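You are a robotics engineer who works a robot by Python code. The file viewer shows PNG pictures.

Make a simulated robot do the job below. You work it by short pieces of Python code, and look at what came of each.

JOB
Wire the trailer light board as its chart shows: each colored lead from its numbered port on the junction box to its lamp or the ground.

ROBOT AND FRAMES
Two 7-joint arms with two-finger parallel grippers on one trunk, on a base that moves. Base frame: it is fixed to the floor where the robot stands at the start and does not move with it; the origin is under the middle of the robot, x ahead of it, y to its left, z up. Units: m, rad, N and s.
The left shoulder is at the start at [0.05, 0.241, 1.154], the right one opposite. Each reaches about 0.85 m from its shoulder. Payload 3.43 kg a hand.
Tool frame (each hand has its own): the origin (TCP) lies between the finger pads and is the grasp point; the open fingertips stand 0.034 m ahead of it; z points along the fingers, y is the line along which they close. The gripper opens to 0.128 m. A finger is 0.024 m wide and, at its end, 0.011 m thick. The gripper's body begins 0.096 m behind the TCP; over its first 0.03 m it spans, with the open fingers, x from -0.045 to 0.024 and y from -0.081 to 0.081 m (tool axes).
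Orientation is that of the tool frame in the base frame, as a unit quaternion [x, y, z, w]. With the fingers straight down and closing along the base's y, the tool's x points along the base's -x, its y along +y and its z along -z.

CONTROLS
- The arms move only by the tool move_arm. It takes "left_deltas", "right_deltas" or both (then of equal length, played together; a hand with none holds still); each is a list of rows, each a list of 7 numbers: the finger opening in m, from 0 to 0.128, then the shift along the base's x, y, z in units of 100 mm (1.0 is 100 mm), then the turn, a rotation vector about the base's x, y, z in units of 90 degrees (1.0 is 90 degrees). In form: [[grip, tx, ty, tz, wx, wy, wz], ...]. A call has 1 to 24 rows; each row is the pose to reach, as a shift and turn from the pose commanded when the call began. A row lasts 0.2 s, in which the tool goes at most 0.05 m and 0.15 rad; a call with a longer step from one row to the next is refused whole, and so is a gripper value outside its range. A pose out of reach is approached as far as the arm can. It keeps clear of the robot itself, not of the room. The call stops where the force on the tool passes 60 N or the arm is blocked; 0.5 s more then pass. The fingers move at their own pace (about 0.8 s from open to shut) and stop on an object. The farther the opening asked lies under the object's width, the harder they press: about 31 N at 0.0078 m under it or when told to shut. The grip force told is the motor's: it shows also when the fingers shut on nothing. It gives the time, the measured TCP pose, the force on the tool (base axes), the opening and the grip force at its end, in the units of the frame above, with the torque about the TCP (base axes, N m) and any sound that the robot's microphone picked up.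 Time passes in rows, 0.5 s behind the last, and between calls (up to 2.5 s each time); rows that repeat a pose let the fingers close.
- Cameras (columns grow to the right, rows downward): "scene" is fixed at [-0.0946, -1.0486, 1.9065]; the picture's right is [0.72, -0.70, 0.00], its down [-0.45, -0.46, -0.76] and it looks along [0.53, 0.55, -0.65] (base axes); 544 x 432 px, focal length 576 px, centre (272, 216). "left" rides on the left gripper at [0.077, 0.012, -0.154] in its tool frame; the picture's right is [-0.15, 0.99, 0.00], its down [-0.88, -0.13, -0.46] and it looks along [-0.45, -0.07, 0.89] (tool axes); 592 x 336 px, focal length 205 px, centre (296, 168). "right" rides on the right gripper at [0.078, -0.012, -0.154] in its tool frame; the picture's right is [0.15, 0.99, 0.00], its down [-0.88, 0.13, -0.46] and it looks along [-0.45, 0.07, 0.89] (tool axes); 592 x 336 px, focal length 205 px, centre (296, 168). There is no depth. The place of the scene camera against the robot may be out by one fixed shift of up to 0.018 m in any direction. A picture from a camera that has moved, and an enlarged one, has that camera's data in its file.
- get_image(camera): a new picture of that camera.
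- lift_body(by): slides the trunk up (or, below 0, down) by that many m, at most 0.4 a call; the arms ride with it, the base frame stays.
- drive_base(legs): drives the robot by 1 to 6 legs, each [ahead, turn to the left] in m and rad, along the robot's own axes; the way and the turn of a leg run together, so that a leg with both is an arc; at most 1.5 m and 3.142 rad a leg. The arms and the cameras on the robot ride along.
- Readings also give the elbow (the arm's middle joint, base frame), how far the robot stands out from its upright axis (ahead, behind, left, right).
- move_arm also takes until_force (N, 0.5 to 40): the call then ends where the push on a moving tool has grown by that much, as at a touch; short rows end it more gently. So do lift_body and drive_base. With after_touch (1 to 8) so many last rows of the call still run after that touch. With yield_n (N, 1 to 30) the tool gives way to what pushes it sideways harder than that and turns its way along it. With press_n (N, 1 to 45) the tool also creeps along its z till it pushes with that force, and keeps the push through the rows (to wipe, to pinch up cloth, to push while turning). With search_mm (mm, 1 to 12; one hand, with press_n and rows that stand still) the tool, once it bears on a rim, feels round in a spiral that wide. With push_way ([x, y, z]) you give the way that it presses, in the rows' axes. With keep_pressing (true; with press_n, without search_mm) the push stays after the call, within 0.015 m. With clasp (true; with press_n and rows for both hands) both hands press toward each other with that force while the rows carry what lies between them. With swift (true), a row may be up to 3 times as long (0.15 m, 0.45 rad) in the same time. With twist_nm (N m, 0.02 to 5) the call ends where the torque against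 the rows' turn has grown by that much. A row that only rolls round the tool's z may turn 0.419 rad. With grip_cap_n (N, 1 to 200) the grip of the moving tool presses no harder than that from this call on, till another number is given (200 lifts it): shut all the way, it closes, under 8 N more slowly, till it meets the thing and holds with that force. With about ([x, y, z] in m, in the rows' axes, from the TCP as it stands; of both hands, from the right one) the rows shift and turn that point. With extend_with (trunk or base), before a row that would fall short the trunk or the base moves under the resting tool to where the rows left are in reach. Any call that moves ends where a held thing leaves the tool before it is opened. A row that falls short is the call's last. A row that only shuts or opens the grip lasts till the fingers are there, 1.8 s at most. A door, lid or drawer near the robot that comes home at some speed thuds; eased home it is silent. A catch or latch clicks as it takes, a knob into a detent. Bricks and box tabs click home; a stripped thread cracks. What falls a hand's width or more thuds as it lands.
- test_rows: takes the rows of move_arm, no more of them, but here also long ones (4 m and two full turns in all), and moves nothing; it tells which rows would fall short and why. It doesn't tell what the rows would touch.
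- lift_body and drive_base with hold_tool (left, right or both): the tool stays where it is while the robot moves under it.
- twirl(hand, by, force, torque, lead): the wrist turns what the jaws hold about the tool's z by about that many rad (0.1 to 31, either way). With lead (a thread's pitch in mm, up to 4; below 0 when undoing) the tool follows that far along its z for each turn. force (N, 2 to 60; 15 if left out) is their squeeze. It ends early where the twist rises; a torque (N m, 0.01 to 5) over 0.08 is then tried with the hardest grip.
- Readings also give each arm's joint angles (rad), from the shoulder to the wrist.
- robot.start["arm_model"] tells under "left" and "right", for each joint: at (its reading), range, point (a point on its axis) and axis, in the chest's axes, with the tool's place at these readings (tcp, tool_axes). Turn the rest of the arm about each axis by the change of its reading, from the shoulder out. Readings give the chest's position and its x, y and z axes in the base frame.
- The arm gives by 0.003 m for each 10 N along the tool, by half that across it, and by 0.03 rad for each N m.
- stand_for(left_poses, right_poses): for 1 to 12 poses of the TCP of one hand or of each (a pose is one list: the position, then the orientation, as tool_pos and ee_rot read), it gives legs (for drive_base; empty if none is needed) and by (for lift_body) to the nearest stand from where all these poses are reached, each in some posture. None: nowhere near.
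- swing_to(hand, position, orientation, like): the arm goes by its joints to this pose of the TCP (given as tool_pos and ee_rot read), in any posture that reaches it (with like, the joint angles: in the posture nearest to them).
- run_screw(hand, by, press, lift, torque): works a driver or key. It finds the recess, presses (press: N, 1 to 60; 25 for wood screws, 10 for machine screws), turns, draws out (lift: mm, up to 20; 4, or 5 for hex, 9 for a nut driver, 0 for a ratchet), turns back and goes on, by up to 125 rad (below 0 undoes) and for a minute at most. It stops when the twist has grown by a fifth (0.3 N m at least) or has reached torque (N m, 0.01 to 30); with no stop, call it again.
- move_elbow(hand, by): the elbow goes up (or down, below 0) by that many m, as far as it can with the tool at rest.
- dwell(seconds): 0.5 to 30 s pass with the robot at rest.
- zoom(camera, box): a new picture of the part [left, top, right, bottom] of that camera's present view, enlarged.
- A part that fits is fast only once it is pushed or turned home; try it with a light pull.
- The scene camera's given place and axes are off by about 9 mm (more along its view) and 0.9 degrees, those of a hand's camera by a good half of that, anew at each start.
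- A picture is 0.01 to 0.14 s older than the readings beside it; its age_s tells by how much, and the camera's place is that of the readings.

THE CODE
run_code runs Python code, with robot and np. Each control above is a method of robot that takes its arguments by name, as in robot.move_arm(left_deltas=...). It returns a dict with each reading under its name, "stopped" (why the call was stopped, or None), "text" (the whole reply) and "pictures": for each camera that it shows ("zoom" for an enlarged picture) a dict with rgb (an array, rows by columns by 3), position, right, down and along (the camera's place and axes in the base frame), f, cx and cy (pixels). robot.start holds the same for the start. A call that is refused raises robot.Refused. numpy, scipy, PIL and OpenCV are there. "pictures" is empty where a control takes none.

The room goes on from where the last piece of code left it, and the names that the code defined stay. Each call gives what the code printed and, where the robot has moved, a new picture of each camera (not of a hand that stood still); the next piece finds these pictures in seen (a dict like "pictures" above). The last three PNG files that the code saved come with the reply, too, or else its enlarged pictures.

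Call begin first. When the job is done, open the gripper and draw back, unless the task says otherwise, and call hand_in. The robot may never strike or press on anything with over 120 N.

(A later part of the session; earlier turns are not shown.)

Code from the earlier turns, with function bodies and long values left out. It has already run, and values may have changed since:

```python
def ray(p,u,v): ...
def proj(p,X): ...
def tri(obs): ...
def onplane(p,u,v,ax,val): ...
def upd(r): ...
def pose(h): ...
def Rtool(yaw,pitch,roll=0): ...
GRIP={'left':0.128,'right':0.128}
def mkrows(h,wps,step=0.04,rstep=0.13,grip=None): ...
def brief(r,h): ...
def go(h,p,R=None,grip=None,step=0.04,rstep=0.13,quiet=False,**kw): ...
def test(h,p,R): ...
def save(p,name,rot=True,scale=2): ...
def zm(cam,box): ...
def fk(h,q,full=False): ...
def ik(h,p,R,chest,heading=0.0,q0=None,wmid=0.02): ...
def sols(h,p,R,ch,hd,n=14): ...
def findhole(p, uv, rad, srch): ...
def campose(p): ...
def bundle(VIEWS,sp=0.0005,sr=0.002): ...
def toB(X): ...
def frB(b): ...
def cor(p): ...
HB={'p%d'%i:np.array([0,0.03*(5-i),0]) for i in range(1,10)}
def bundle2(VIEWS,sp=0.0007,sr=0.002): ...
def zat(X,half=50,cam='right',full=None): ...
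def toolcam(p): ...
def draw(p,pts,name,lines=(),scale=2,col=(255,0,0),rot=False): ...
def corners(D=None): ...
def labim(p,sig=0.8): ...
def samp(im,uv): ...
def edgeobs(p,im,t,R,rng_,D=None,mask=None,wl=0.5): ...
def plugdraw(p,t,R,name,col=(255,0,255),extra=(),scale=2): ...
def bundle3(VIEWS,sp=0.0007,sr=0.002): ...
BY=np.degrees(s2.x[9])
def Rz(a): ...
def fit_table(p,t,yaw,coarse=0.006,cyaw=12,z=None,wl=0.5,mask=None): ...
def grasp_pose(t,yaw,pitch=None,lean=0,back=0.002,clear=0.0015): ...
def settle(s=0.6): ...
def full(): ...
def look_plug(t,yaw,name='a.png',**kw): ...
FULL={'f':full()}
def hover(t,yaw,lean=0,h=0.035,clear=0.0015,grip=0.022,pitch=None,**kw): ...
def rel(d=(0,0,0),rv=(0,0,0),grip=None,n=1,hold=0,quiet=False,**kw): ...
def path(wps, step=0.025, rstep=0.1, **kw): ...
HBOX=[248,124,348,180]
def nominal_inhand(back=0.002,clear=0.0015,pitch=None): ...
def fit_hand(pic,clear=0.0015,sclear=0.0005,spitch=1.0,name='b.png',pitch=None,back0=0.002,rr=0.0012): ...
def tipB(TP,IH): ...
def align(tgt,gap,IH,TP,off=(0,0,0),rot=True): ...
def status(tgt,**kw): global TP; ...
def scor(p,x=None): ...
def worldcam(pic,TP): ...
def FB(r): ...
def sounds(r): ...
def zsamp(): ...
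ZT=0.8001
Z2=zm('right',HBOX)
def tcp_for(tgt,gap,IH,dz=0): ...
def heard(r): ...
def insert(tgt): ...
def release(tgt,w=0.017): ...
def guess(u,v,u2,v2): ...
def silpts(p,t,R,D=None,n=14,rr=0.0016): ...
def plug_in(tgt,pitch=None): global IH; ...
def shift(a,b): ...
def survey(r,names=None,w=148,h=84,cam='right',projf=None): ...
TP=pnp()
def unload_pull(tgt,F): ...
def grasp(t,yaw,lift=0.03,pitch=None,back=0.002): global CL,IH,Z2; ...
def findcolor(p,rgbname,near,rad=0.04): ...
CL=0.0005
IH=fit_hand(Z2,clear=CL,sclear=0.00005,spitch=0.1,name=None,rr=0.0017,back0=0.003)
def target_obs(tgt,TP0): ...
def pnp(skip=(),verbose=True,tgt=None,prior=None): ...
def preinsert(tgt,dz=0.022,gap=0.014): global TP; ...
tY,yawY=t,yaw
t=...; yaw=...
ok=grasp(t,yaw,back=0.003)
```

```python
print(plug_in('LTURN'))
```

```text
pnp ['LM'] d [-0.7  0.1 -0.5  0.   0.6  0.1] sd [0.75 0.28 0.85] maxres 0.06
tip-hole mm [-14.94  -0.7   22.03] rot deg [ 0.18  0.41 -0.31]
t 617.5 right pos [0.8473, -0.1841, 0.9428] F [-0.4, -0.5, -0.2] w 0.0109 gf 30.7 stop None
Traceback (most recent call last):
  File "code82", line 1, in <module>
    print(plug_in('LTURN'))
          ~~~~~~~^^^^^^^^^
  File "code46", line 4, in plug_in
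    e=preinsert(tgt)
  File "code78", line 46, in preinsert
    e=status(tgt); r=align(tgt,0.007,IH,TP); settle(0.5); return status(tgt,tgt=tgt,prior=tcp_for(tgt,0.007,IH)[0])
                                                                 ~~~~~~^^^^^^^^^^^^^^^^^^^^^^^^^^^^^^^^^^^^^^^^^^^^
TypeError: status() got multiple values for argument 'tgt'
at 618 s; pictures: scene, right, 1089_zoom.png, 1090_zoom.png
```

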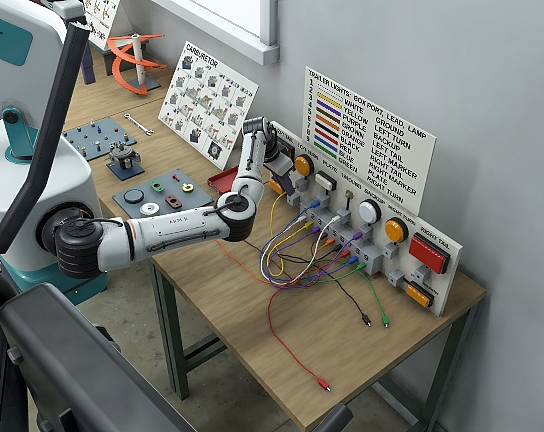

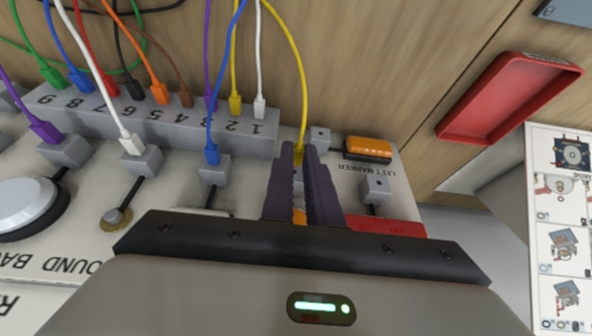

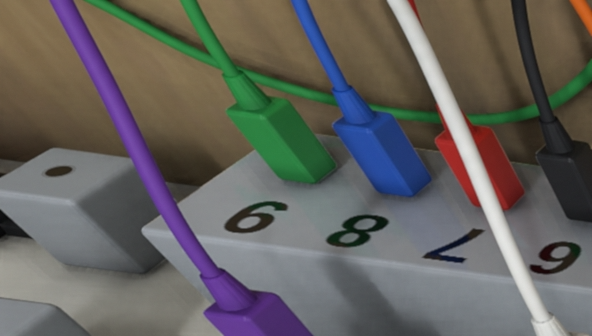

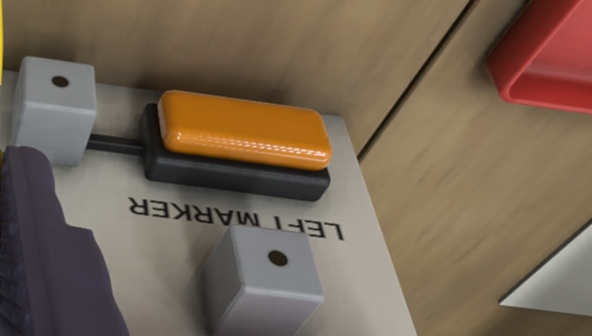

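```python
def status(name,**kw):
    global TP
    TP=pnp(**kw); tb,Rp=tipB(TP,IH); e=(tb-HB[name])*1000; print('tip-hole mm',np.round(e,2),'rot deg',np.round(np.degrees(Rp.as_rotvec()),2)); return e
e=status('LTURN')
e=status('LTURN',tgt='LTURN',skip=('LM','LTAIL','RM','RTURN','RTAIL'),prior=tcp_for('LTURN',0.007,IH)[0])
e=status('LTURN',tgt='LTURN')
pic=zm('right',HBOX); ih=fit_hand(pic,clear=CL,sclear=0.00005,spitch=0.1,name='b.png',rr=0.0017,back0=0.003)
```

```text
pnp ['LM', 'LTAIL'] d [-0.1  0.5  0.3 -1.8 -1.   1.4] sd [0.29 0.29 0.18] maxres 0.21
tip-hole mm [-6.87 -0.14 -0.08] rot deg [-0.24 -0.05  0.28]
target hole: shift px [ 0.5 -0.2] scale 1.131 n 24 score 59
pnp ['LTURN'] d [ 0.  -0.1  0.  -0.  -0.  -0.1] sd [0.41 0.15 0.33] maxres 0.04
tip-hole mm [-6.84 -0.34 -0.19] rot deg [-0.14  0.02  0.19]
target hole: shift px [1.1 0.5] scale 1.131 n 24 score 58
pnp ['LM', 'LTAIL', 'LTURN'] d [-0.3  0.3  0.3 -0.4 -2.2  2.4] sd [0.26 0.23 0.15] maxres 0.79
tip-hole mm [-6.98 -0.28 -0.08] rot deg [-0.15 -0.11  0.33]
inhand back 3.5 clear 0.9 dpitch 0.0 res [0.1 0.1 0.3 0.3 0.1 0.3 0.3 0.1 0.1 0.3 0.7]
at 618 s; pictures: b.png
```

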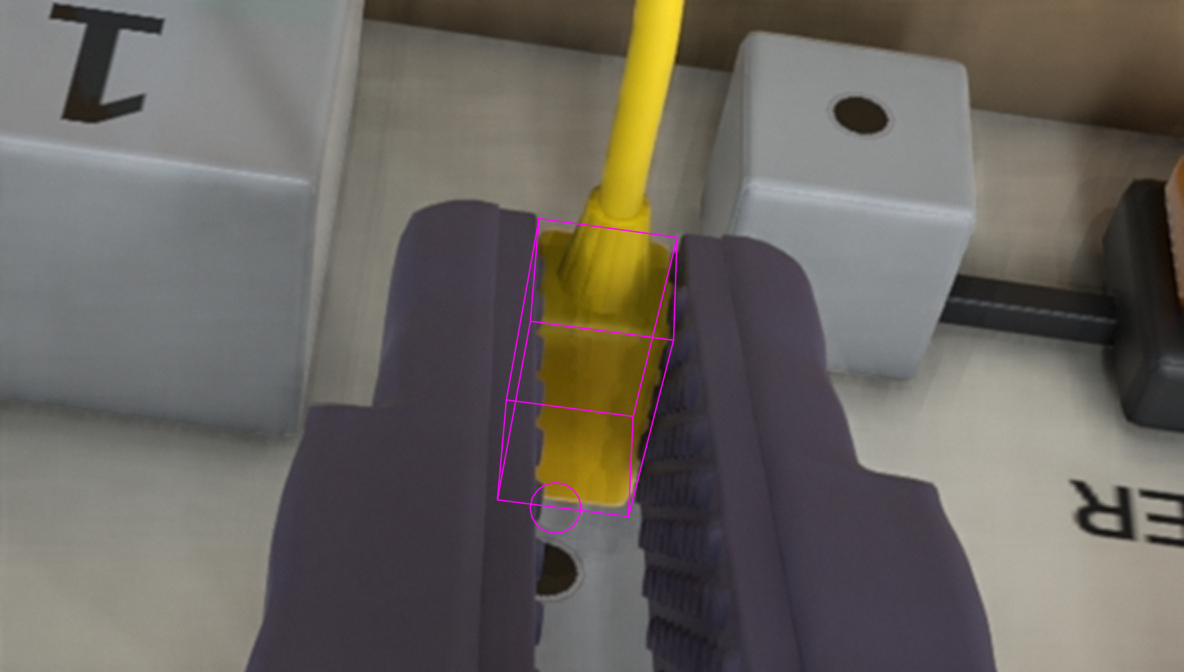

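```python
def finish(tgt):
    snap,F=insert(tgt)
    if not snap: return False
    e=unload_pull(tgt,F)
    if e[0]>8.5: release(tgt); save(FULL['f'],'c.png',True,2); return True
    return False
print(finish('LTURN'))
```

```text
t 618.9 right pos [0.8525, -0.1846, 0.9414] F [-0.2, -0.1, -0.2] w 0.0109 gf 31.2 stop None
(0.0, (0.1, -0.3, 0.1))
(1.5, (-0.4, -1.0, 0.3))
(3.0, (-1.3, -1.3, 0.2))
(4.5, (-3.1, -0.4, -0.1))
(6.0, (-3.9, -0.8, 0.0))
(7.5, (-5.7, -1.7, 0.3))
(9.0, (-7.5, -0.9, 0.7))
(10.5, (-9.1, -1.5, 0.8))
(12.0, (-8.5, -0.7, 0.4))
(13.5, (-8.0, -0.1, 0.7), 'heard: snap')
(15.0, (-8.2, -0.4, 0.6))
(16.5, (-12.7, -1.1, 1.2))
snap True
[-2.   0.2 -0.4] []
[ 0.9  2.2 -0.8] []
[ 1.5  2.7 -0.5] []
[ 4.4  3.  -1. ] []
pnp ['LM', 'LTAIL'] d [-0.2 -0.2 -0.1 -2.2 -0.7  1.1] sd [0.27 0.25 0.15] maxres 0.18
tip-hole mm [10.99  0.11 -0.13] rot deg [ 0.34 -0.36  0.27]
open [ 0.3  0.7 -0.2] 0.0167 []
t 637.5 right pos [0.8199, -0.1827, 1.0227] F [-0.2, -0.1, -0.6] w 0.0167 gf 0.1 stop None
[]
True
at 637 s; pictures: scene, right, a.png, c.png
```

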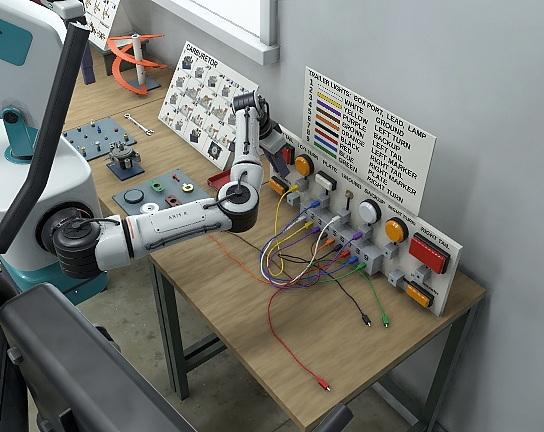

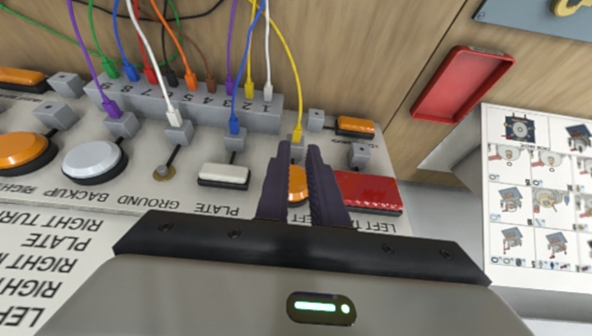

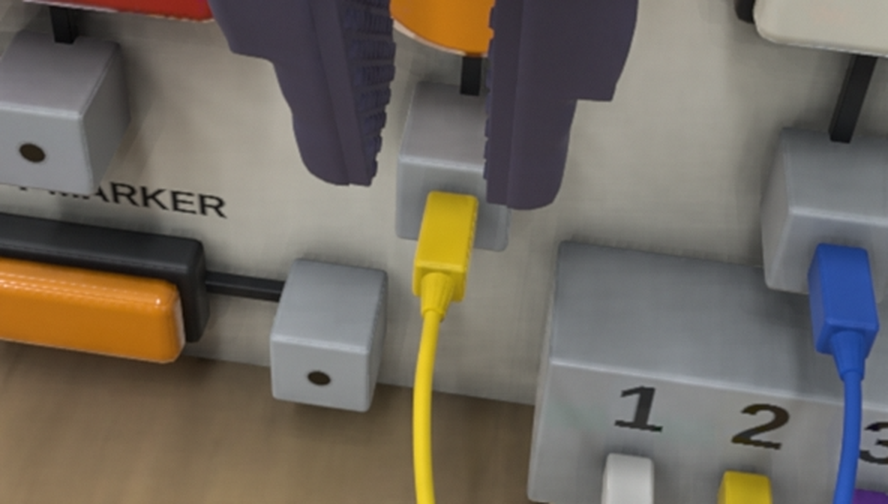

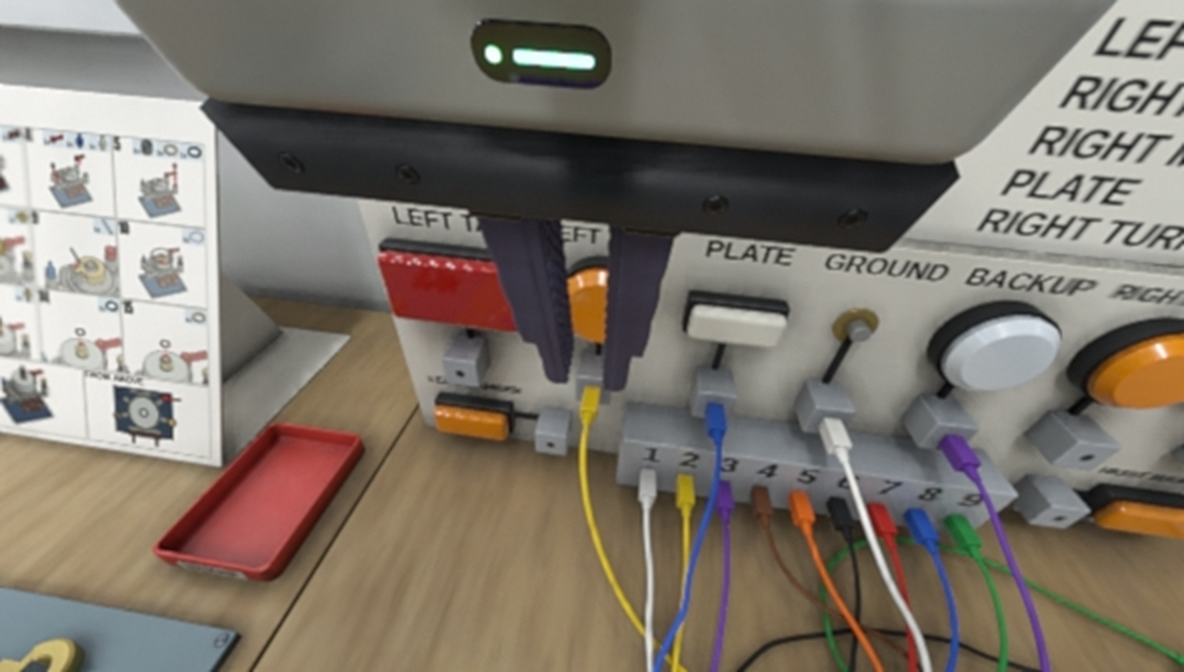

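```python
GRIP['right']=0.022
r=path([((-0.18,0.23,0.19),50,25),((-0.23,0.29,0.10),88,25)],step=0.04,rstep=0.13); settle(); FULL['f']=full()
save(FULL['f'],'b.png',False,2)
t,yaw=look_plug(frB([-0.238,0.322,-0.03]),BY+88,coarse=0.014)
```

```text
t 641.0 right pos [0.6635, -0.0451, 0.9398] F [-0.4, 0.1, -0.2] w 0.0219 gf 0.0 stop None
plug [-243.3363  313.5649  -31.7623] yawB 99.1 err 0.23
at 642 s; pictures: scene, right, b.png, a.png
```

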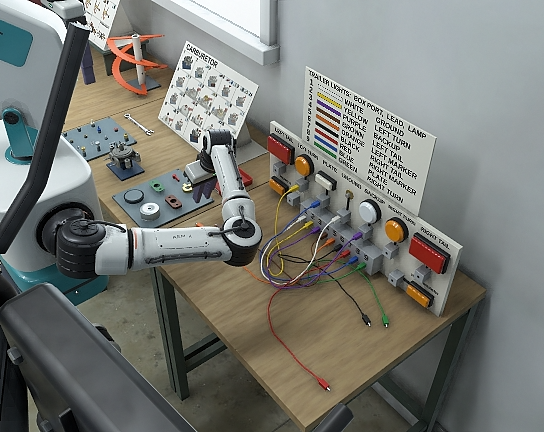

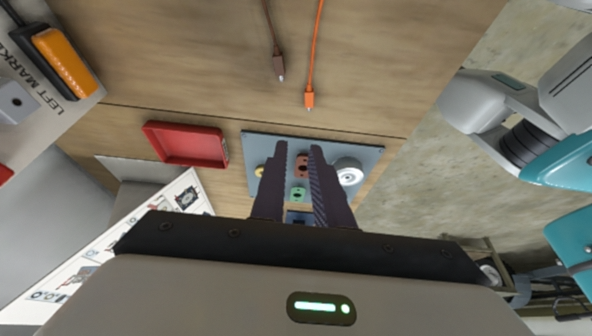

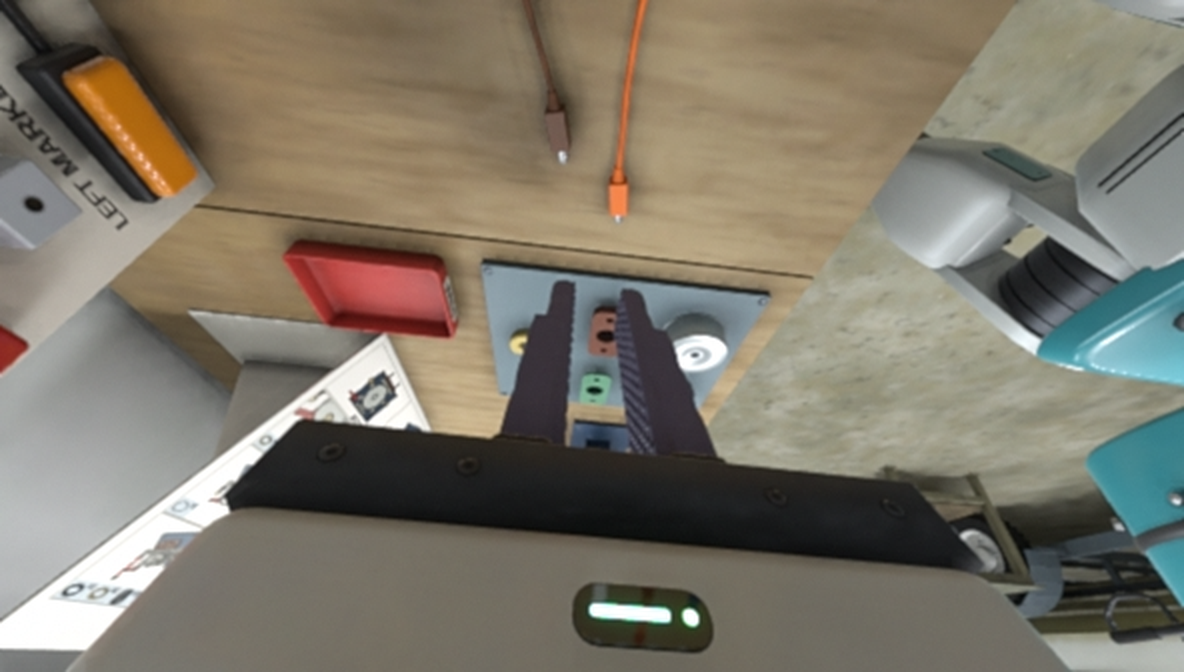

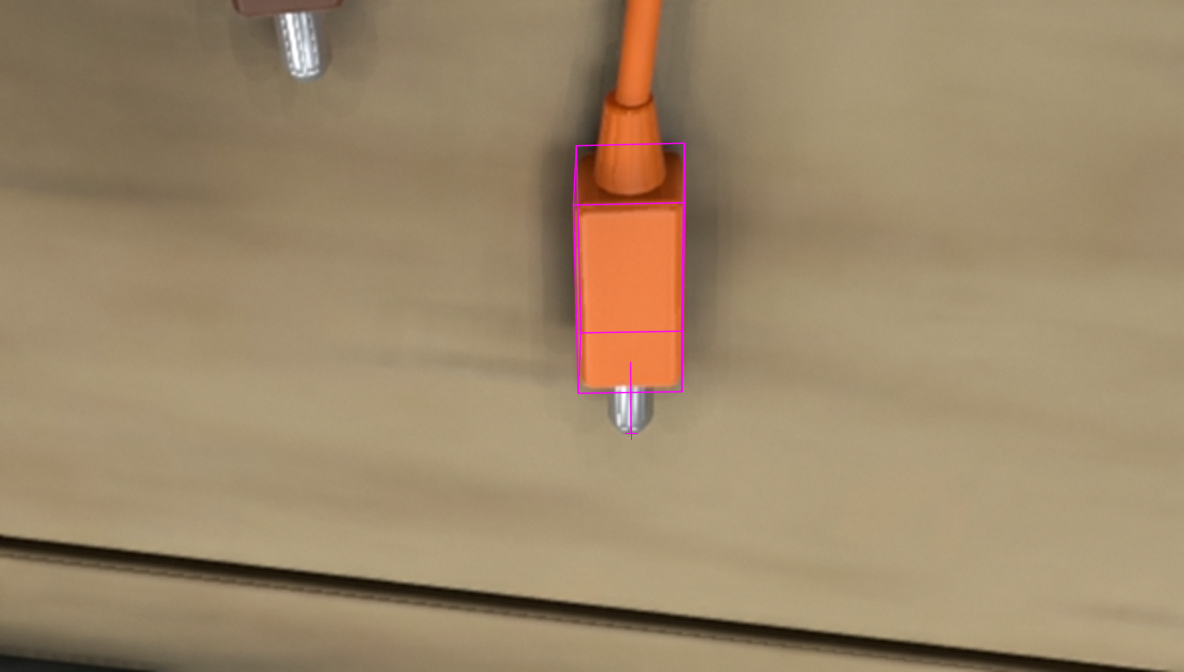

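```python
hover(t,yaw)
t,yaw=look_plug(t,yaw,coarse=0.003,cyaw=3)
ok=grasp(t,yaw,back=0.003); print(ok)
if ok:
    r=path([((-0.225,0.26,0.10),85,25),((-0.17,0.23,0.115),40,25),((-0.10,0.22,0.10),0,25),((-0.07,0.21,0.075),0,25)]); settle()
    save(full(),'c.png',True,2)
```

```text
t 642.5 right pos [0.657, -0.0465, 0.8711] F [-0.2, 0.3, 0.7] w 0.0219 gf 0.1 stop None
plug [-245.272   316.3173  -31.7623] yawB 99.2 err 0.21
touch 7 [ 0.1 -0.5  2.5] [ 0.6141 -1.394 ]
shift 6.9 clear 1.63 [-0.3  0.2  0. ]
t 654.9 right pos [0.6561, -0.045, 0.8668] F [0.8, -0.2, -0.1] w 0.0111 gf 31.1 stop None
inhand back 3.6 clear 1.6 dpitch -0.0 res [-0.3 -0.1 -0.3 -0.3 -0.3 -0.1 -0.1 -0.5 -0.7 -0.3  0.3]
True
t 661.1 right pos [0.8141, -0.1435, 0.9118] F [-1.0, 0.4, 0.4] w 0.0111 gf 31.5 stop None
at 662 s; pictures: scene, right, a.png, b.png, c.png
```

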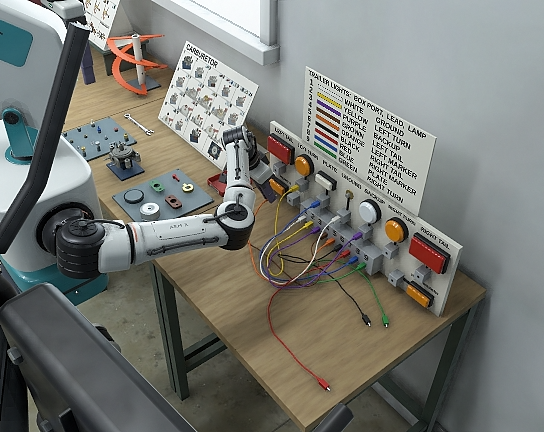

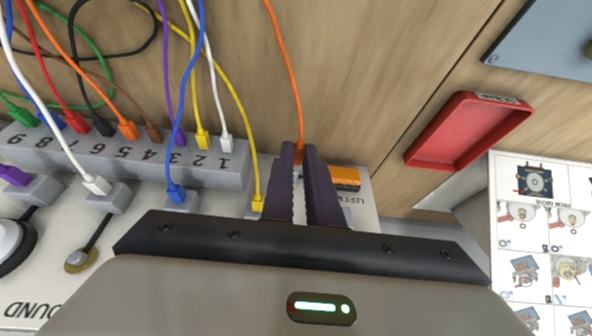

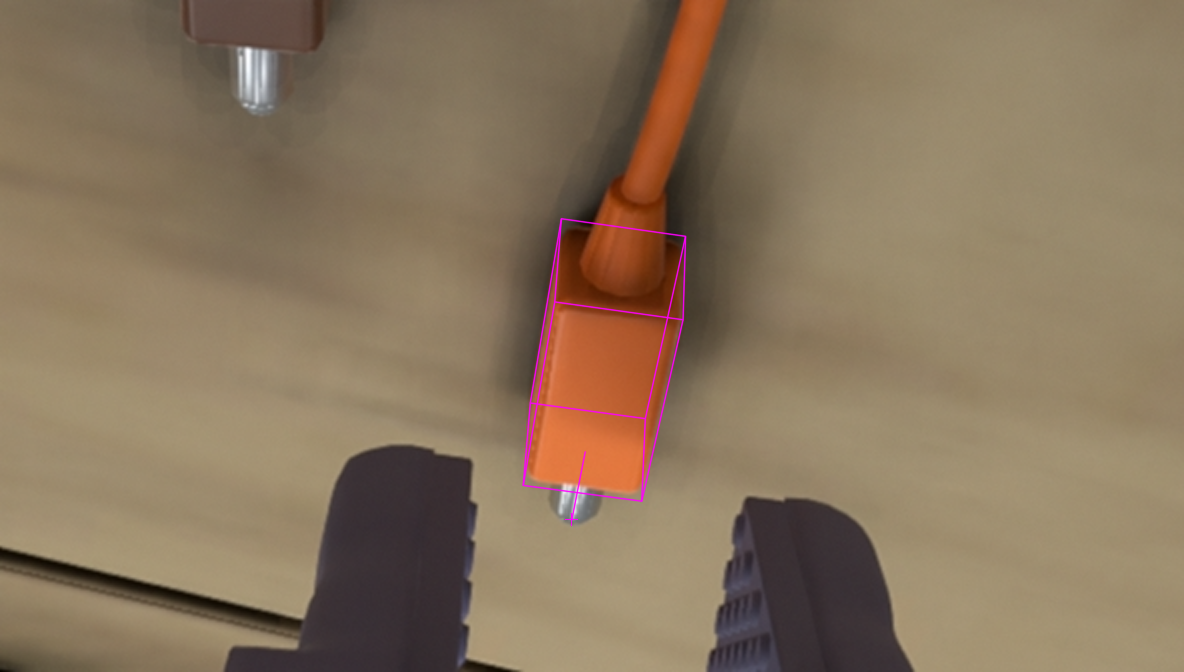

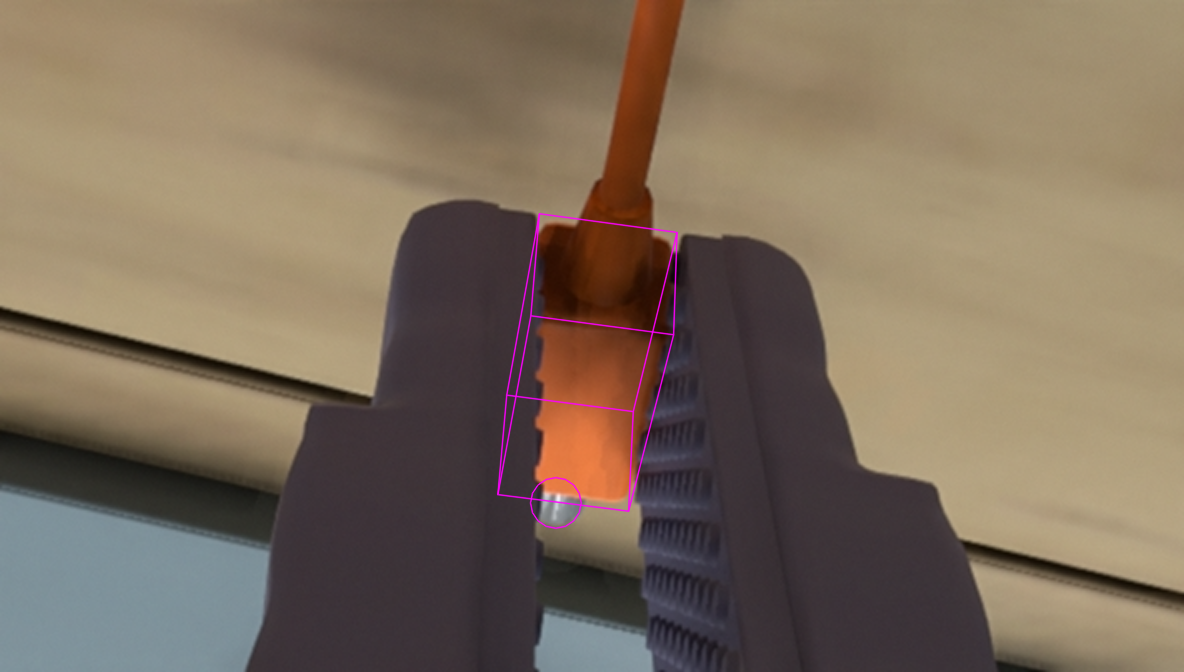

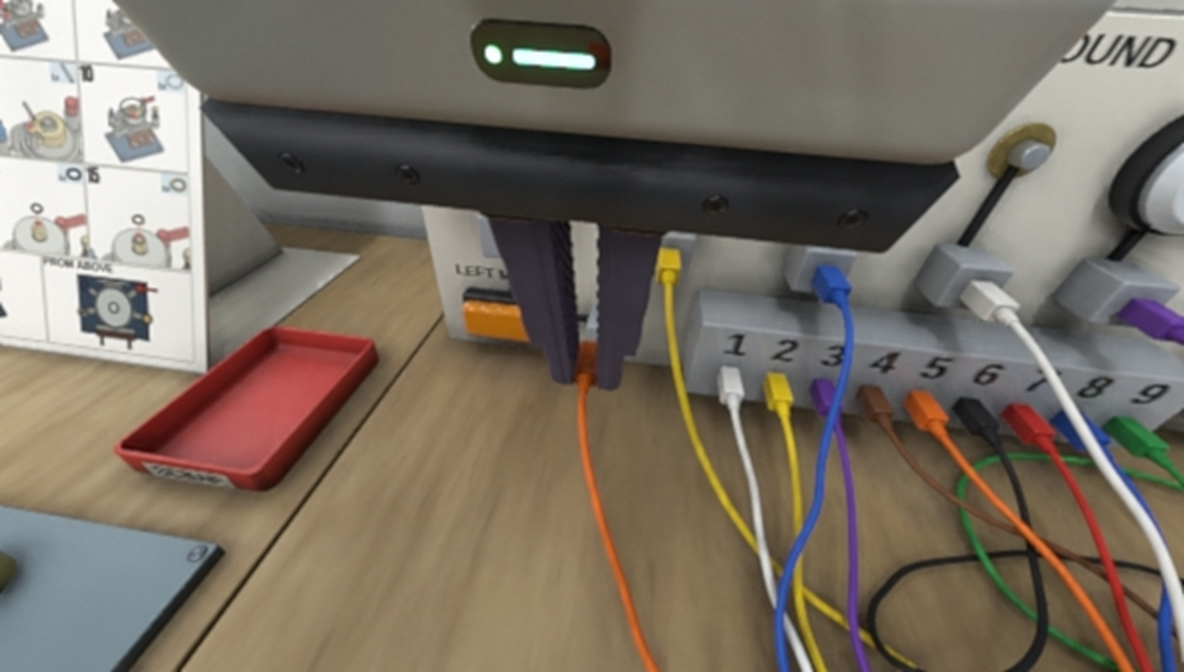

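```python
def preinsert2(tgt):
    global TP
    p_,R_=tcp_for(tgt,0.012,IH,0.006); go('right',p_,R_,step=0.012,quiet=True); r=settle(0.5)
    p_,R_=tcp_for(tgt,0.009,IH,0.0); go('right',p_,R_,step=0.005,quiet=True); r=settle(0.5); print(FB(r))
    e=status(tgt,tgt=tgt,prior=p_)
    r=align(tgt,0.007,IH,TP); settle(0.5)
    e=status(tgt,tgt=tgt,prior=tcp_for(tgt,0.007,IH)[0])
    pic=zm('right',HBOX); ih=fit_hand(pic,clear=CL,sclear=0.00005,spitch=0.1,name='b.png',rr=0.0017,back0=0.003)
    return e
e=preinsert2('LM')
```

```text
[ 0.2 -0.3  0.1]
target hole: shift px [0.9 1.2] scale 1.11 n 21 score 51
pnp ['LM'] d [-0.1 -0.2 -0.2 -0.1  0.2 -0.1] sd [0.43 0.16 0.34] maxres 0.1
tip-hole mm [-9.48 -0.06 -0.2 ] rot deg [ 0.01  0.13 -0.01]
t 665.5 right pos [0.8508, -0.1513, 0.8718] F [-0.3, 0.2, 1.1] w 0.0111 gf 31.4 stop None
target hole: shift px [-0.3 -1.4] scale 1.118 n 22 score 48
pnp ['LM'] d [ 0.1  0.1  0.2  0.  -0.2  0.1] sd [0.44 0.16 0.35] maxres 0.11
tip-hole mm [-6.97  0.22  0.04] rot deg [ 0.02  0.11 -0.  ]
inhand back 3.4 clear 1.6 dpitch 0.0 res [ 0.3  0.3  0.1  0.1 -0.1  0.3  0.7  0.7 -1.1 -0.1  0.7]
at 666 s; pictures: scene, right, b.png
```

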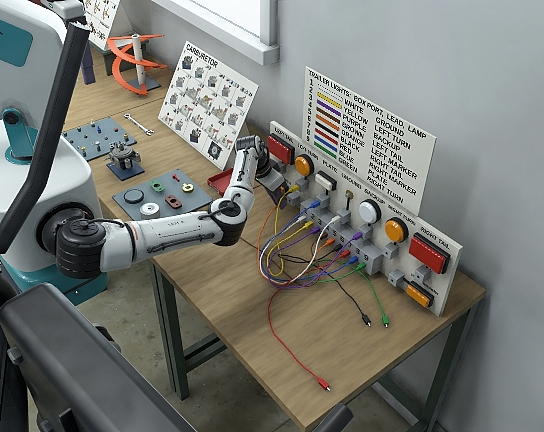

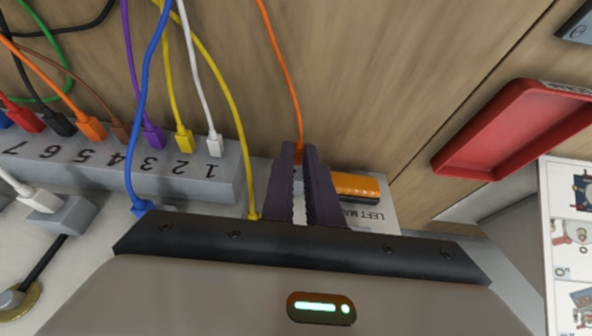

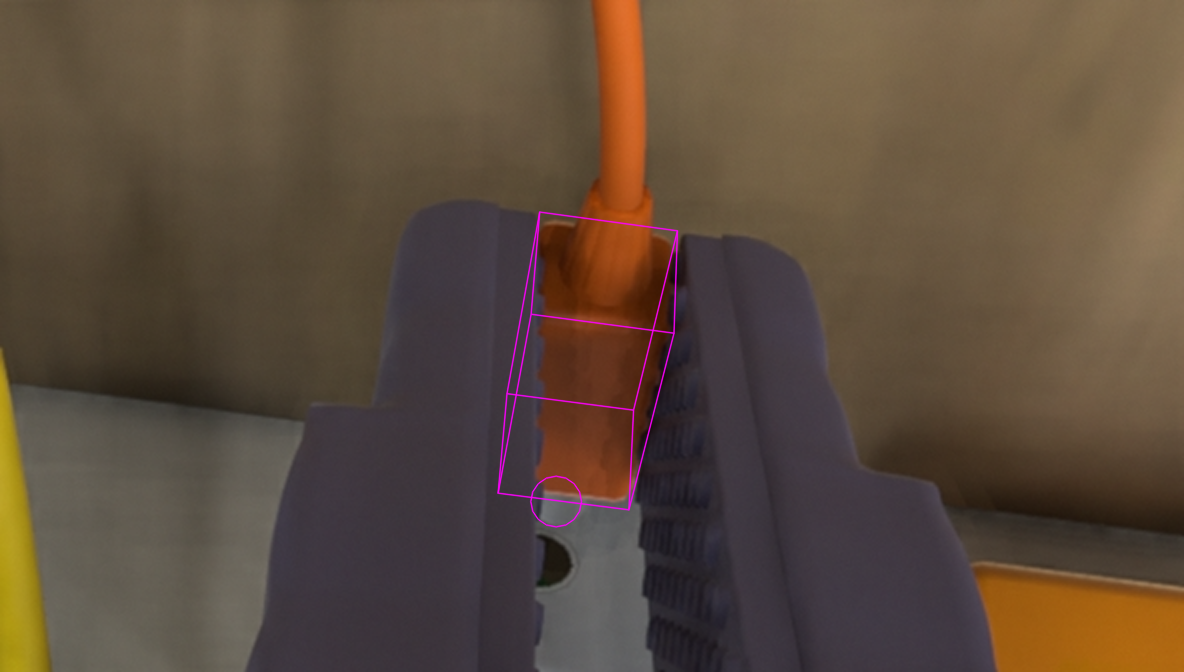

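```python
print(finish('LM'))
```

```text
t 666.9 right pos [0.8568, -0.152, 0.8735] F [-0.1, -0.2, -0.3] w 0.0111 gf 30.9 stop None
(0.0, (0.1, 0.3, 0.0))
(1.5, (-0.2, 0.7, -0.5))
(3.0, (-1.7, 0.4, -2.9))
(4.5, (-2.7, 0.1, -2.1))
(6.0, (-4.2, 0.3, -1.3))
(7.5, (-5.7, -0.5, -0.8))
(9.0, (-8.0, 0.0, -0.5))
(10.5, (-8.6, 0.2, -0.5))
(12.0, (-11.0, -0.9, 0.3))
(13.5, (-8.2, -1.3, -0.5), 'heard: snap')
(15.0, (-9.5, -1.0, 0.0))
(16.5, (-12.8, -0.8, 0.5))
snap True
[-3.2  0.8 -2.2] []
[ 0.8  1.8 -1.6] []
[ 5.   2.5 -1.4] []
pnp [] d [0. 0. 0. 0. 0. 0.] sd [0.8 0.8 0.8] maxres None
tip-hole mm [11.53  0.94 -0.93] rot deg [ 0.12 -0.57  0.24]
open [ 0.4  0.2 -0.1] 0.0166 []
t 684.9 right pos [0.8237, -0.1499, 0.9494] F [1.0, 0.8, -0.8] w 0.0166 gf 0.1 stop None
[]
True
at 685 s; pictures: scene, right, a.png, c.png
```

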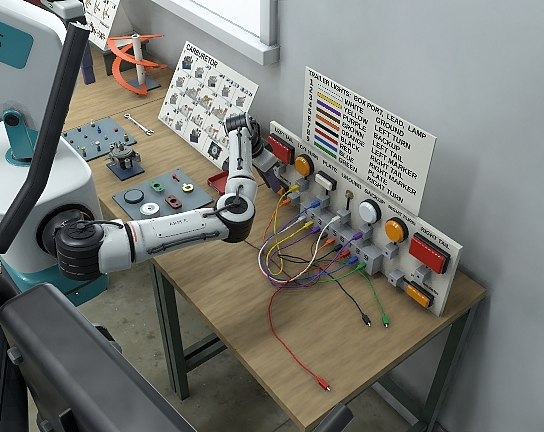

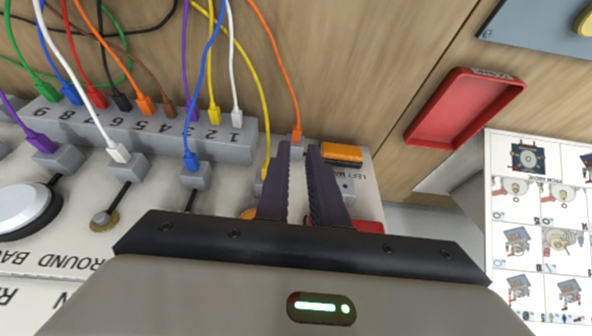

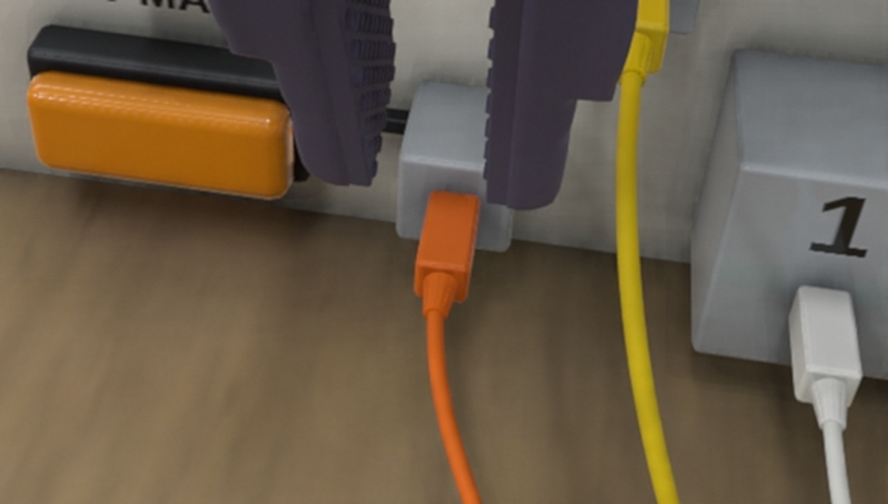

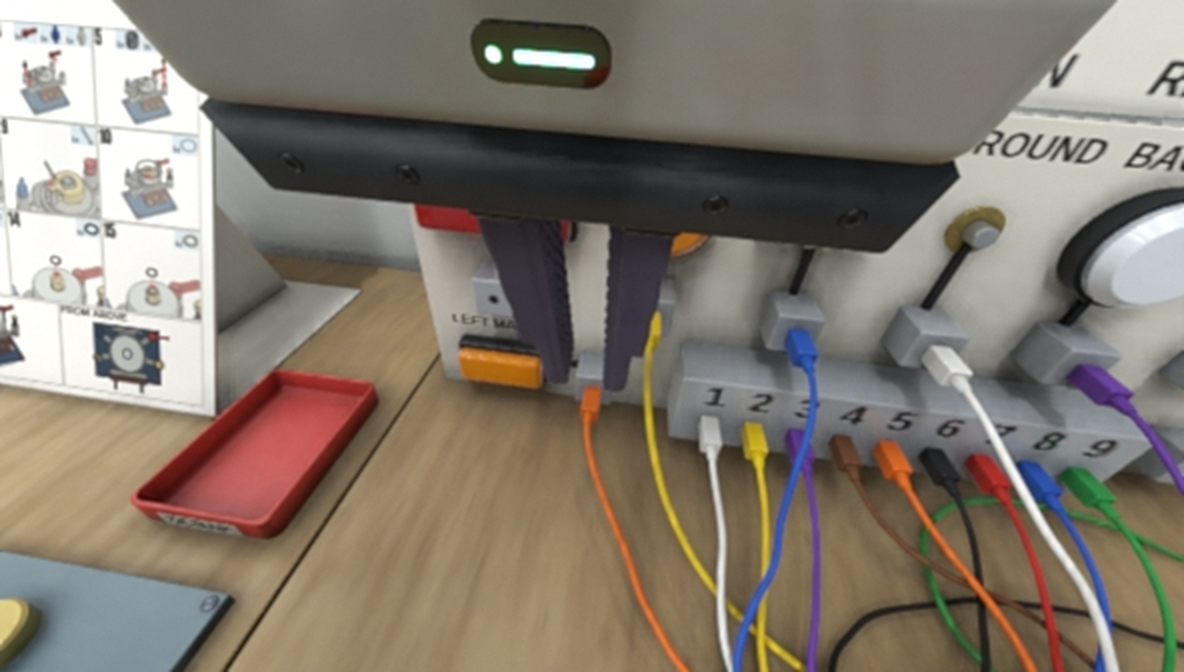

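```python
GRIP['right']=0.022
r=path([((-0.10,0.225,0.17),0,25),((-0.17,0.24,0.18),55,25),((-0.195,0.25,0.10),100,25)],step=0.04,rstep=0.13); settle(); FULL['f']=full()
save(FULL['f'],'b.png',False,2)
t,yaw=look_plug(frB([-0.203,0.272,-0.03]),BY+103,coarse=0.014)
```

```text
t 689.9 right pos [0.6945, -0.0897, 0.9389] F [0.8, 0.5, -0.5] w 0.0221 gf 0.0 stop None
plug [-202.0762  274.78    -31.7623] yawB 103.6 err 0.25
at 690 s; pictures: scene, right, b.png, a.png
```

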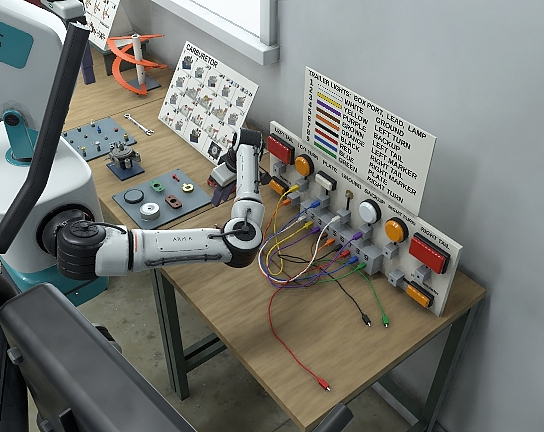

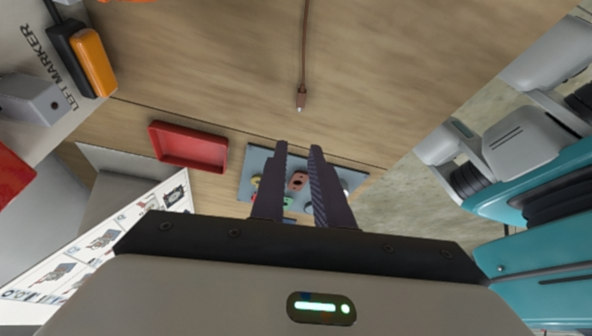

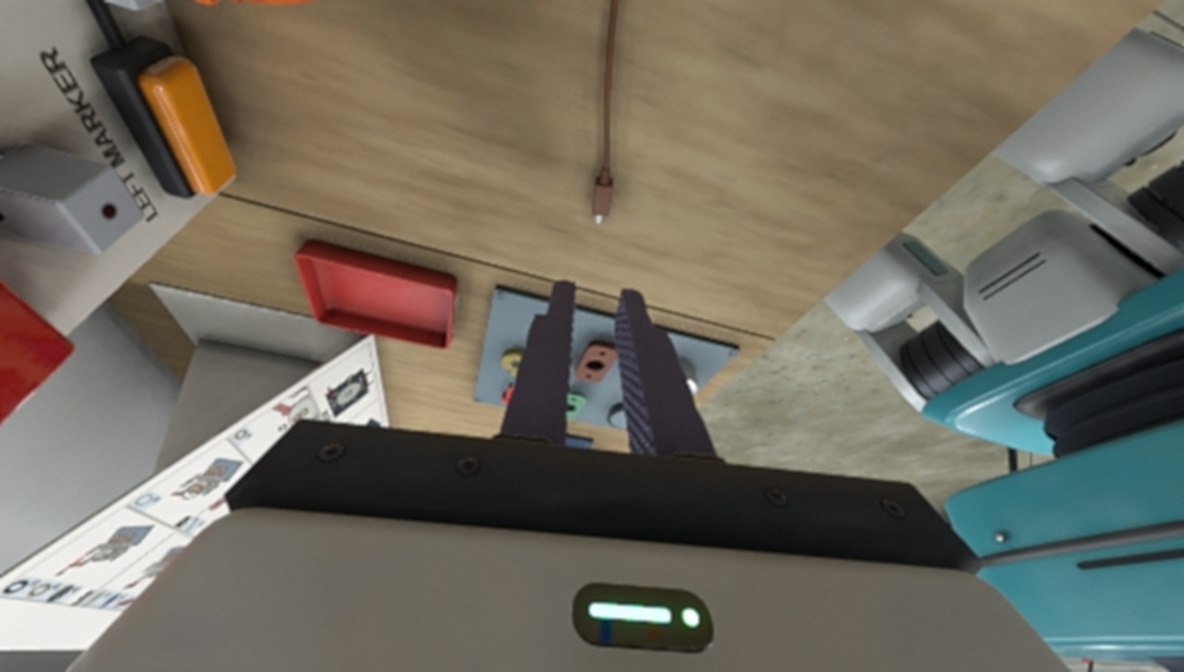

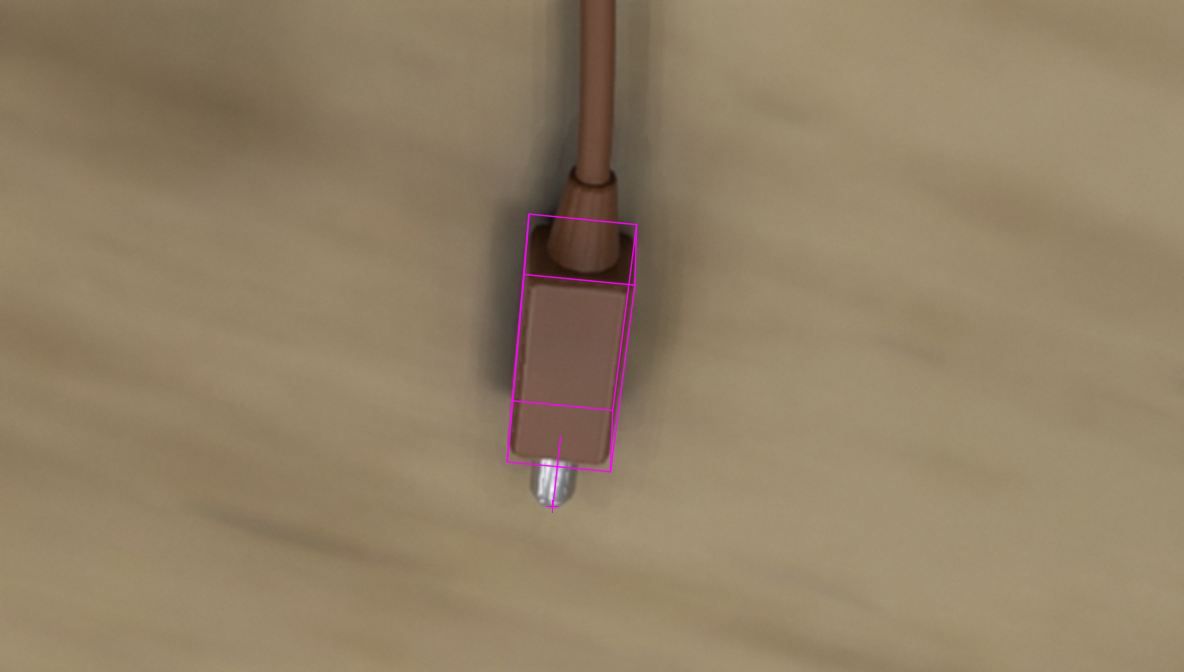

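```python
hover(t,yaw)
t,yaw=look_plug(t,yaw,coarse=0.003,cyaw=3)
ok=grasp(t,yaw,back=0.002); print(ok)
fit_hand(Z2,clear=CL,sclear=0.00005,spitch=5,name='c.png',rr=0.0019,back0=0.003);
```

```text
t 691.6 right pos [0.6953, -0.0916, 0.8715] F [0.3, 0.4, -0.1] w 0.0221 gf 0.1 stop None
plug [-201.1268  273.8928  -31.7623] yawB 103.6 err 0.25
touch 4 [ 0.  -0.6  2.3] [ 0.1141 -0.6994]
shift 4.0 clear 0.95 [-0.3 -0.1  0. ]
t 701.4 right pos [0.6946, -0.0916, 0.8668] F [0.6, -0.8, -0.1] w 0.0112 gf 30.7 stop None
inhand back 3.1 clear 0.9 dpitch 0.0 res [ 0.7  0.1  0.1  0.1 -0.1  0.3  0.1  0.1 -0.1  0.3  0.7]
True
inhand back 3.1 clear 0.9 dpitch -0.6 res [ 0.5 -0.1 -0.1 -0.1 -0.3  0.1 -0.1 -0.1 -0.3 -0.1  0.5]
at 701 s; pictures: scene, right, a.png, b.png, c.png
```

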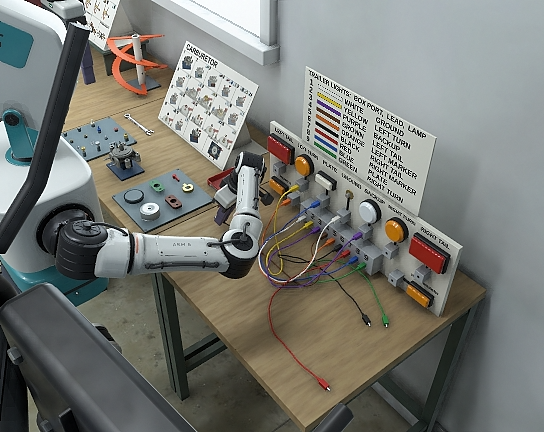

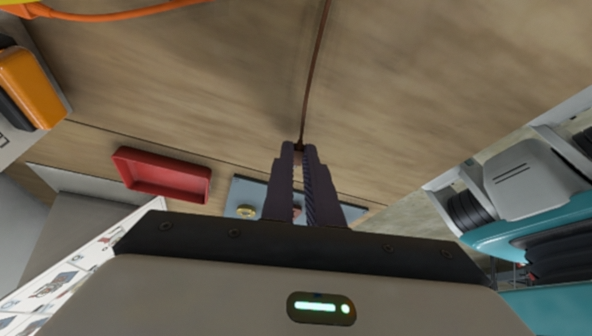

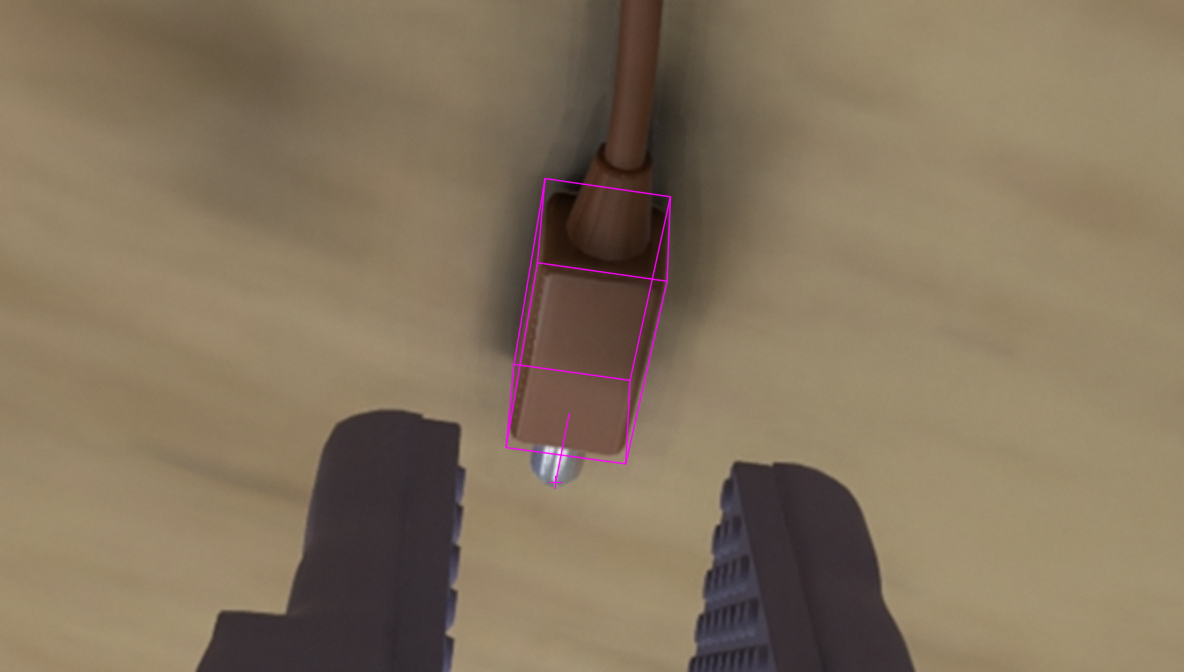

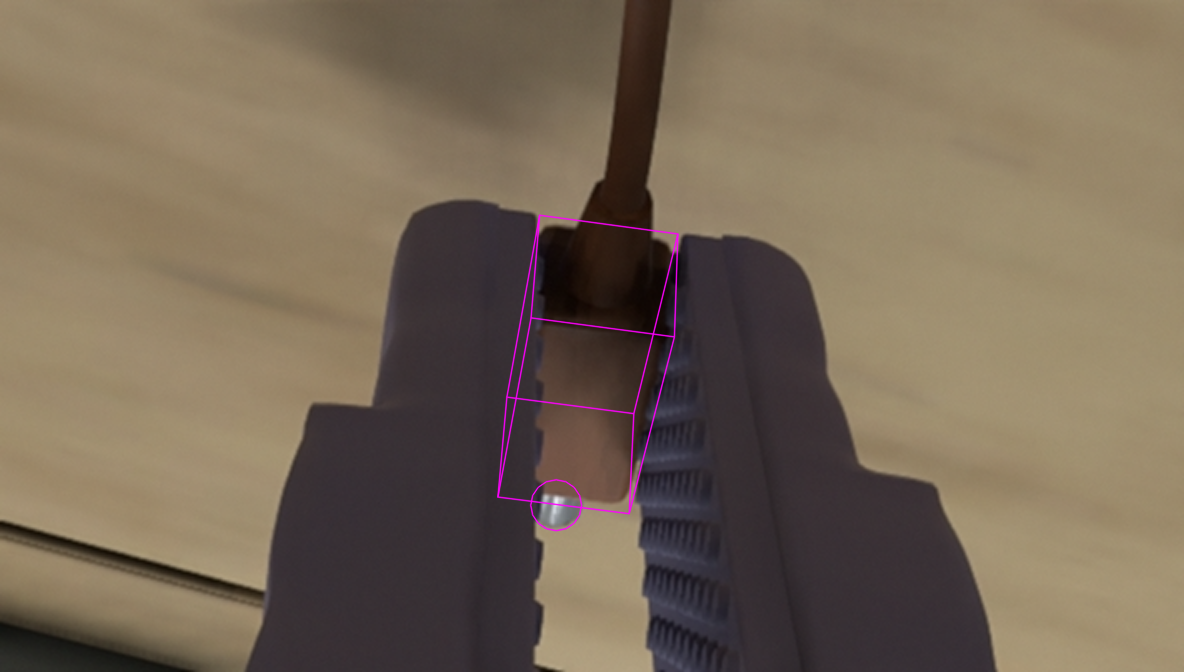

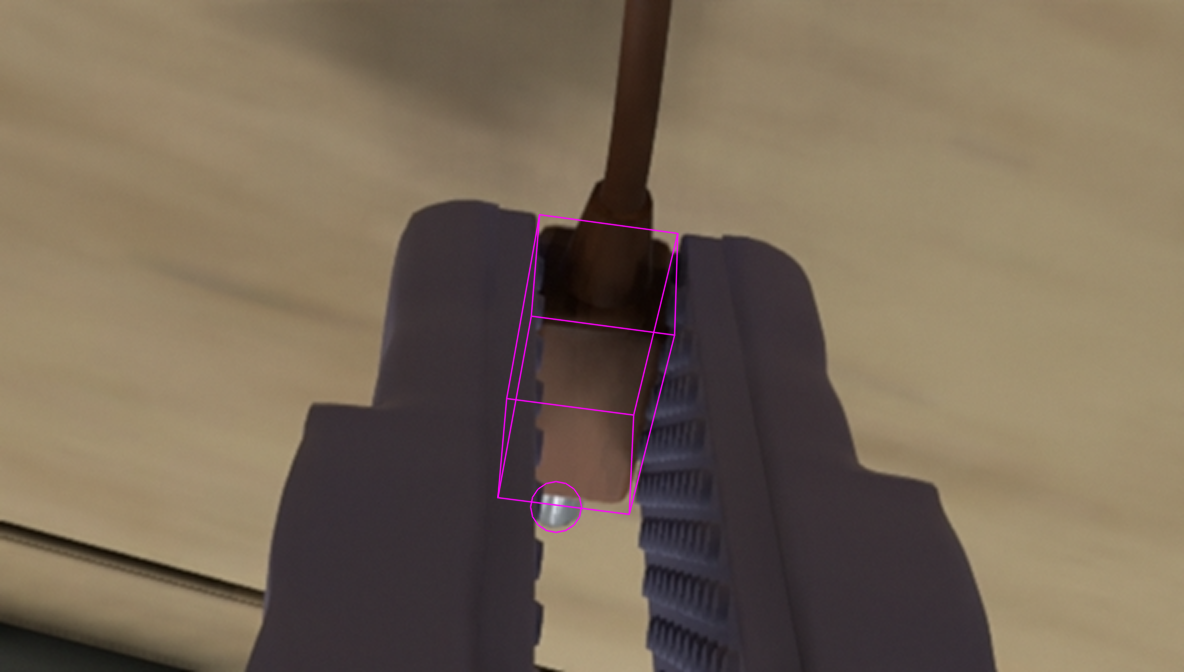

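```python
r=path([((-0.17,0.30,0.065),80,25),((-0.125,0.30,0.12),40,25),((-0.07,0.275,0.13),0,25)],step=0.015,rstep=0.08,until_force=4); r=settle(); print(FB(r))
save(full(),'c.png',True,2)
```

```text
t 710.7 right pos [0.821, -0.0795, 0.9672] F [-0.6, 0.0, -0.5] w 0.0112 gf 31.0 stop None
[ 0.   0.1 -0.1]
at 711 s; pictures: scene, right, c.png
```

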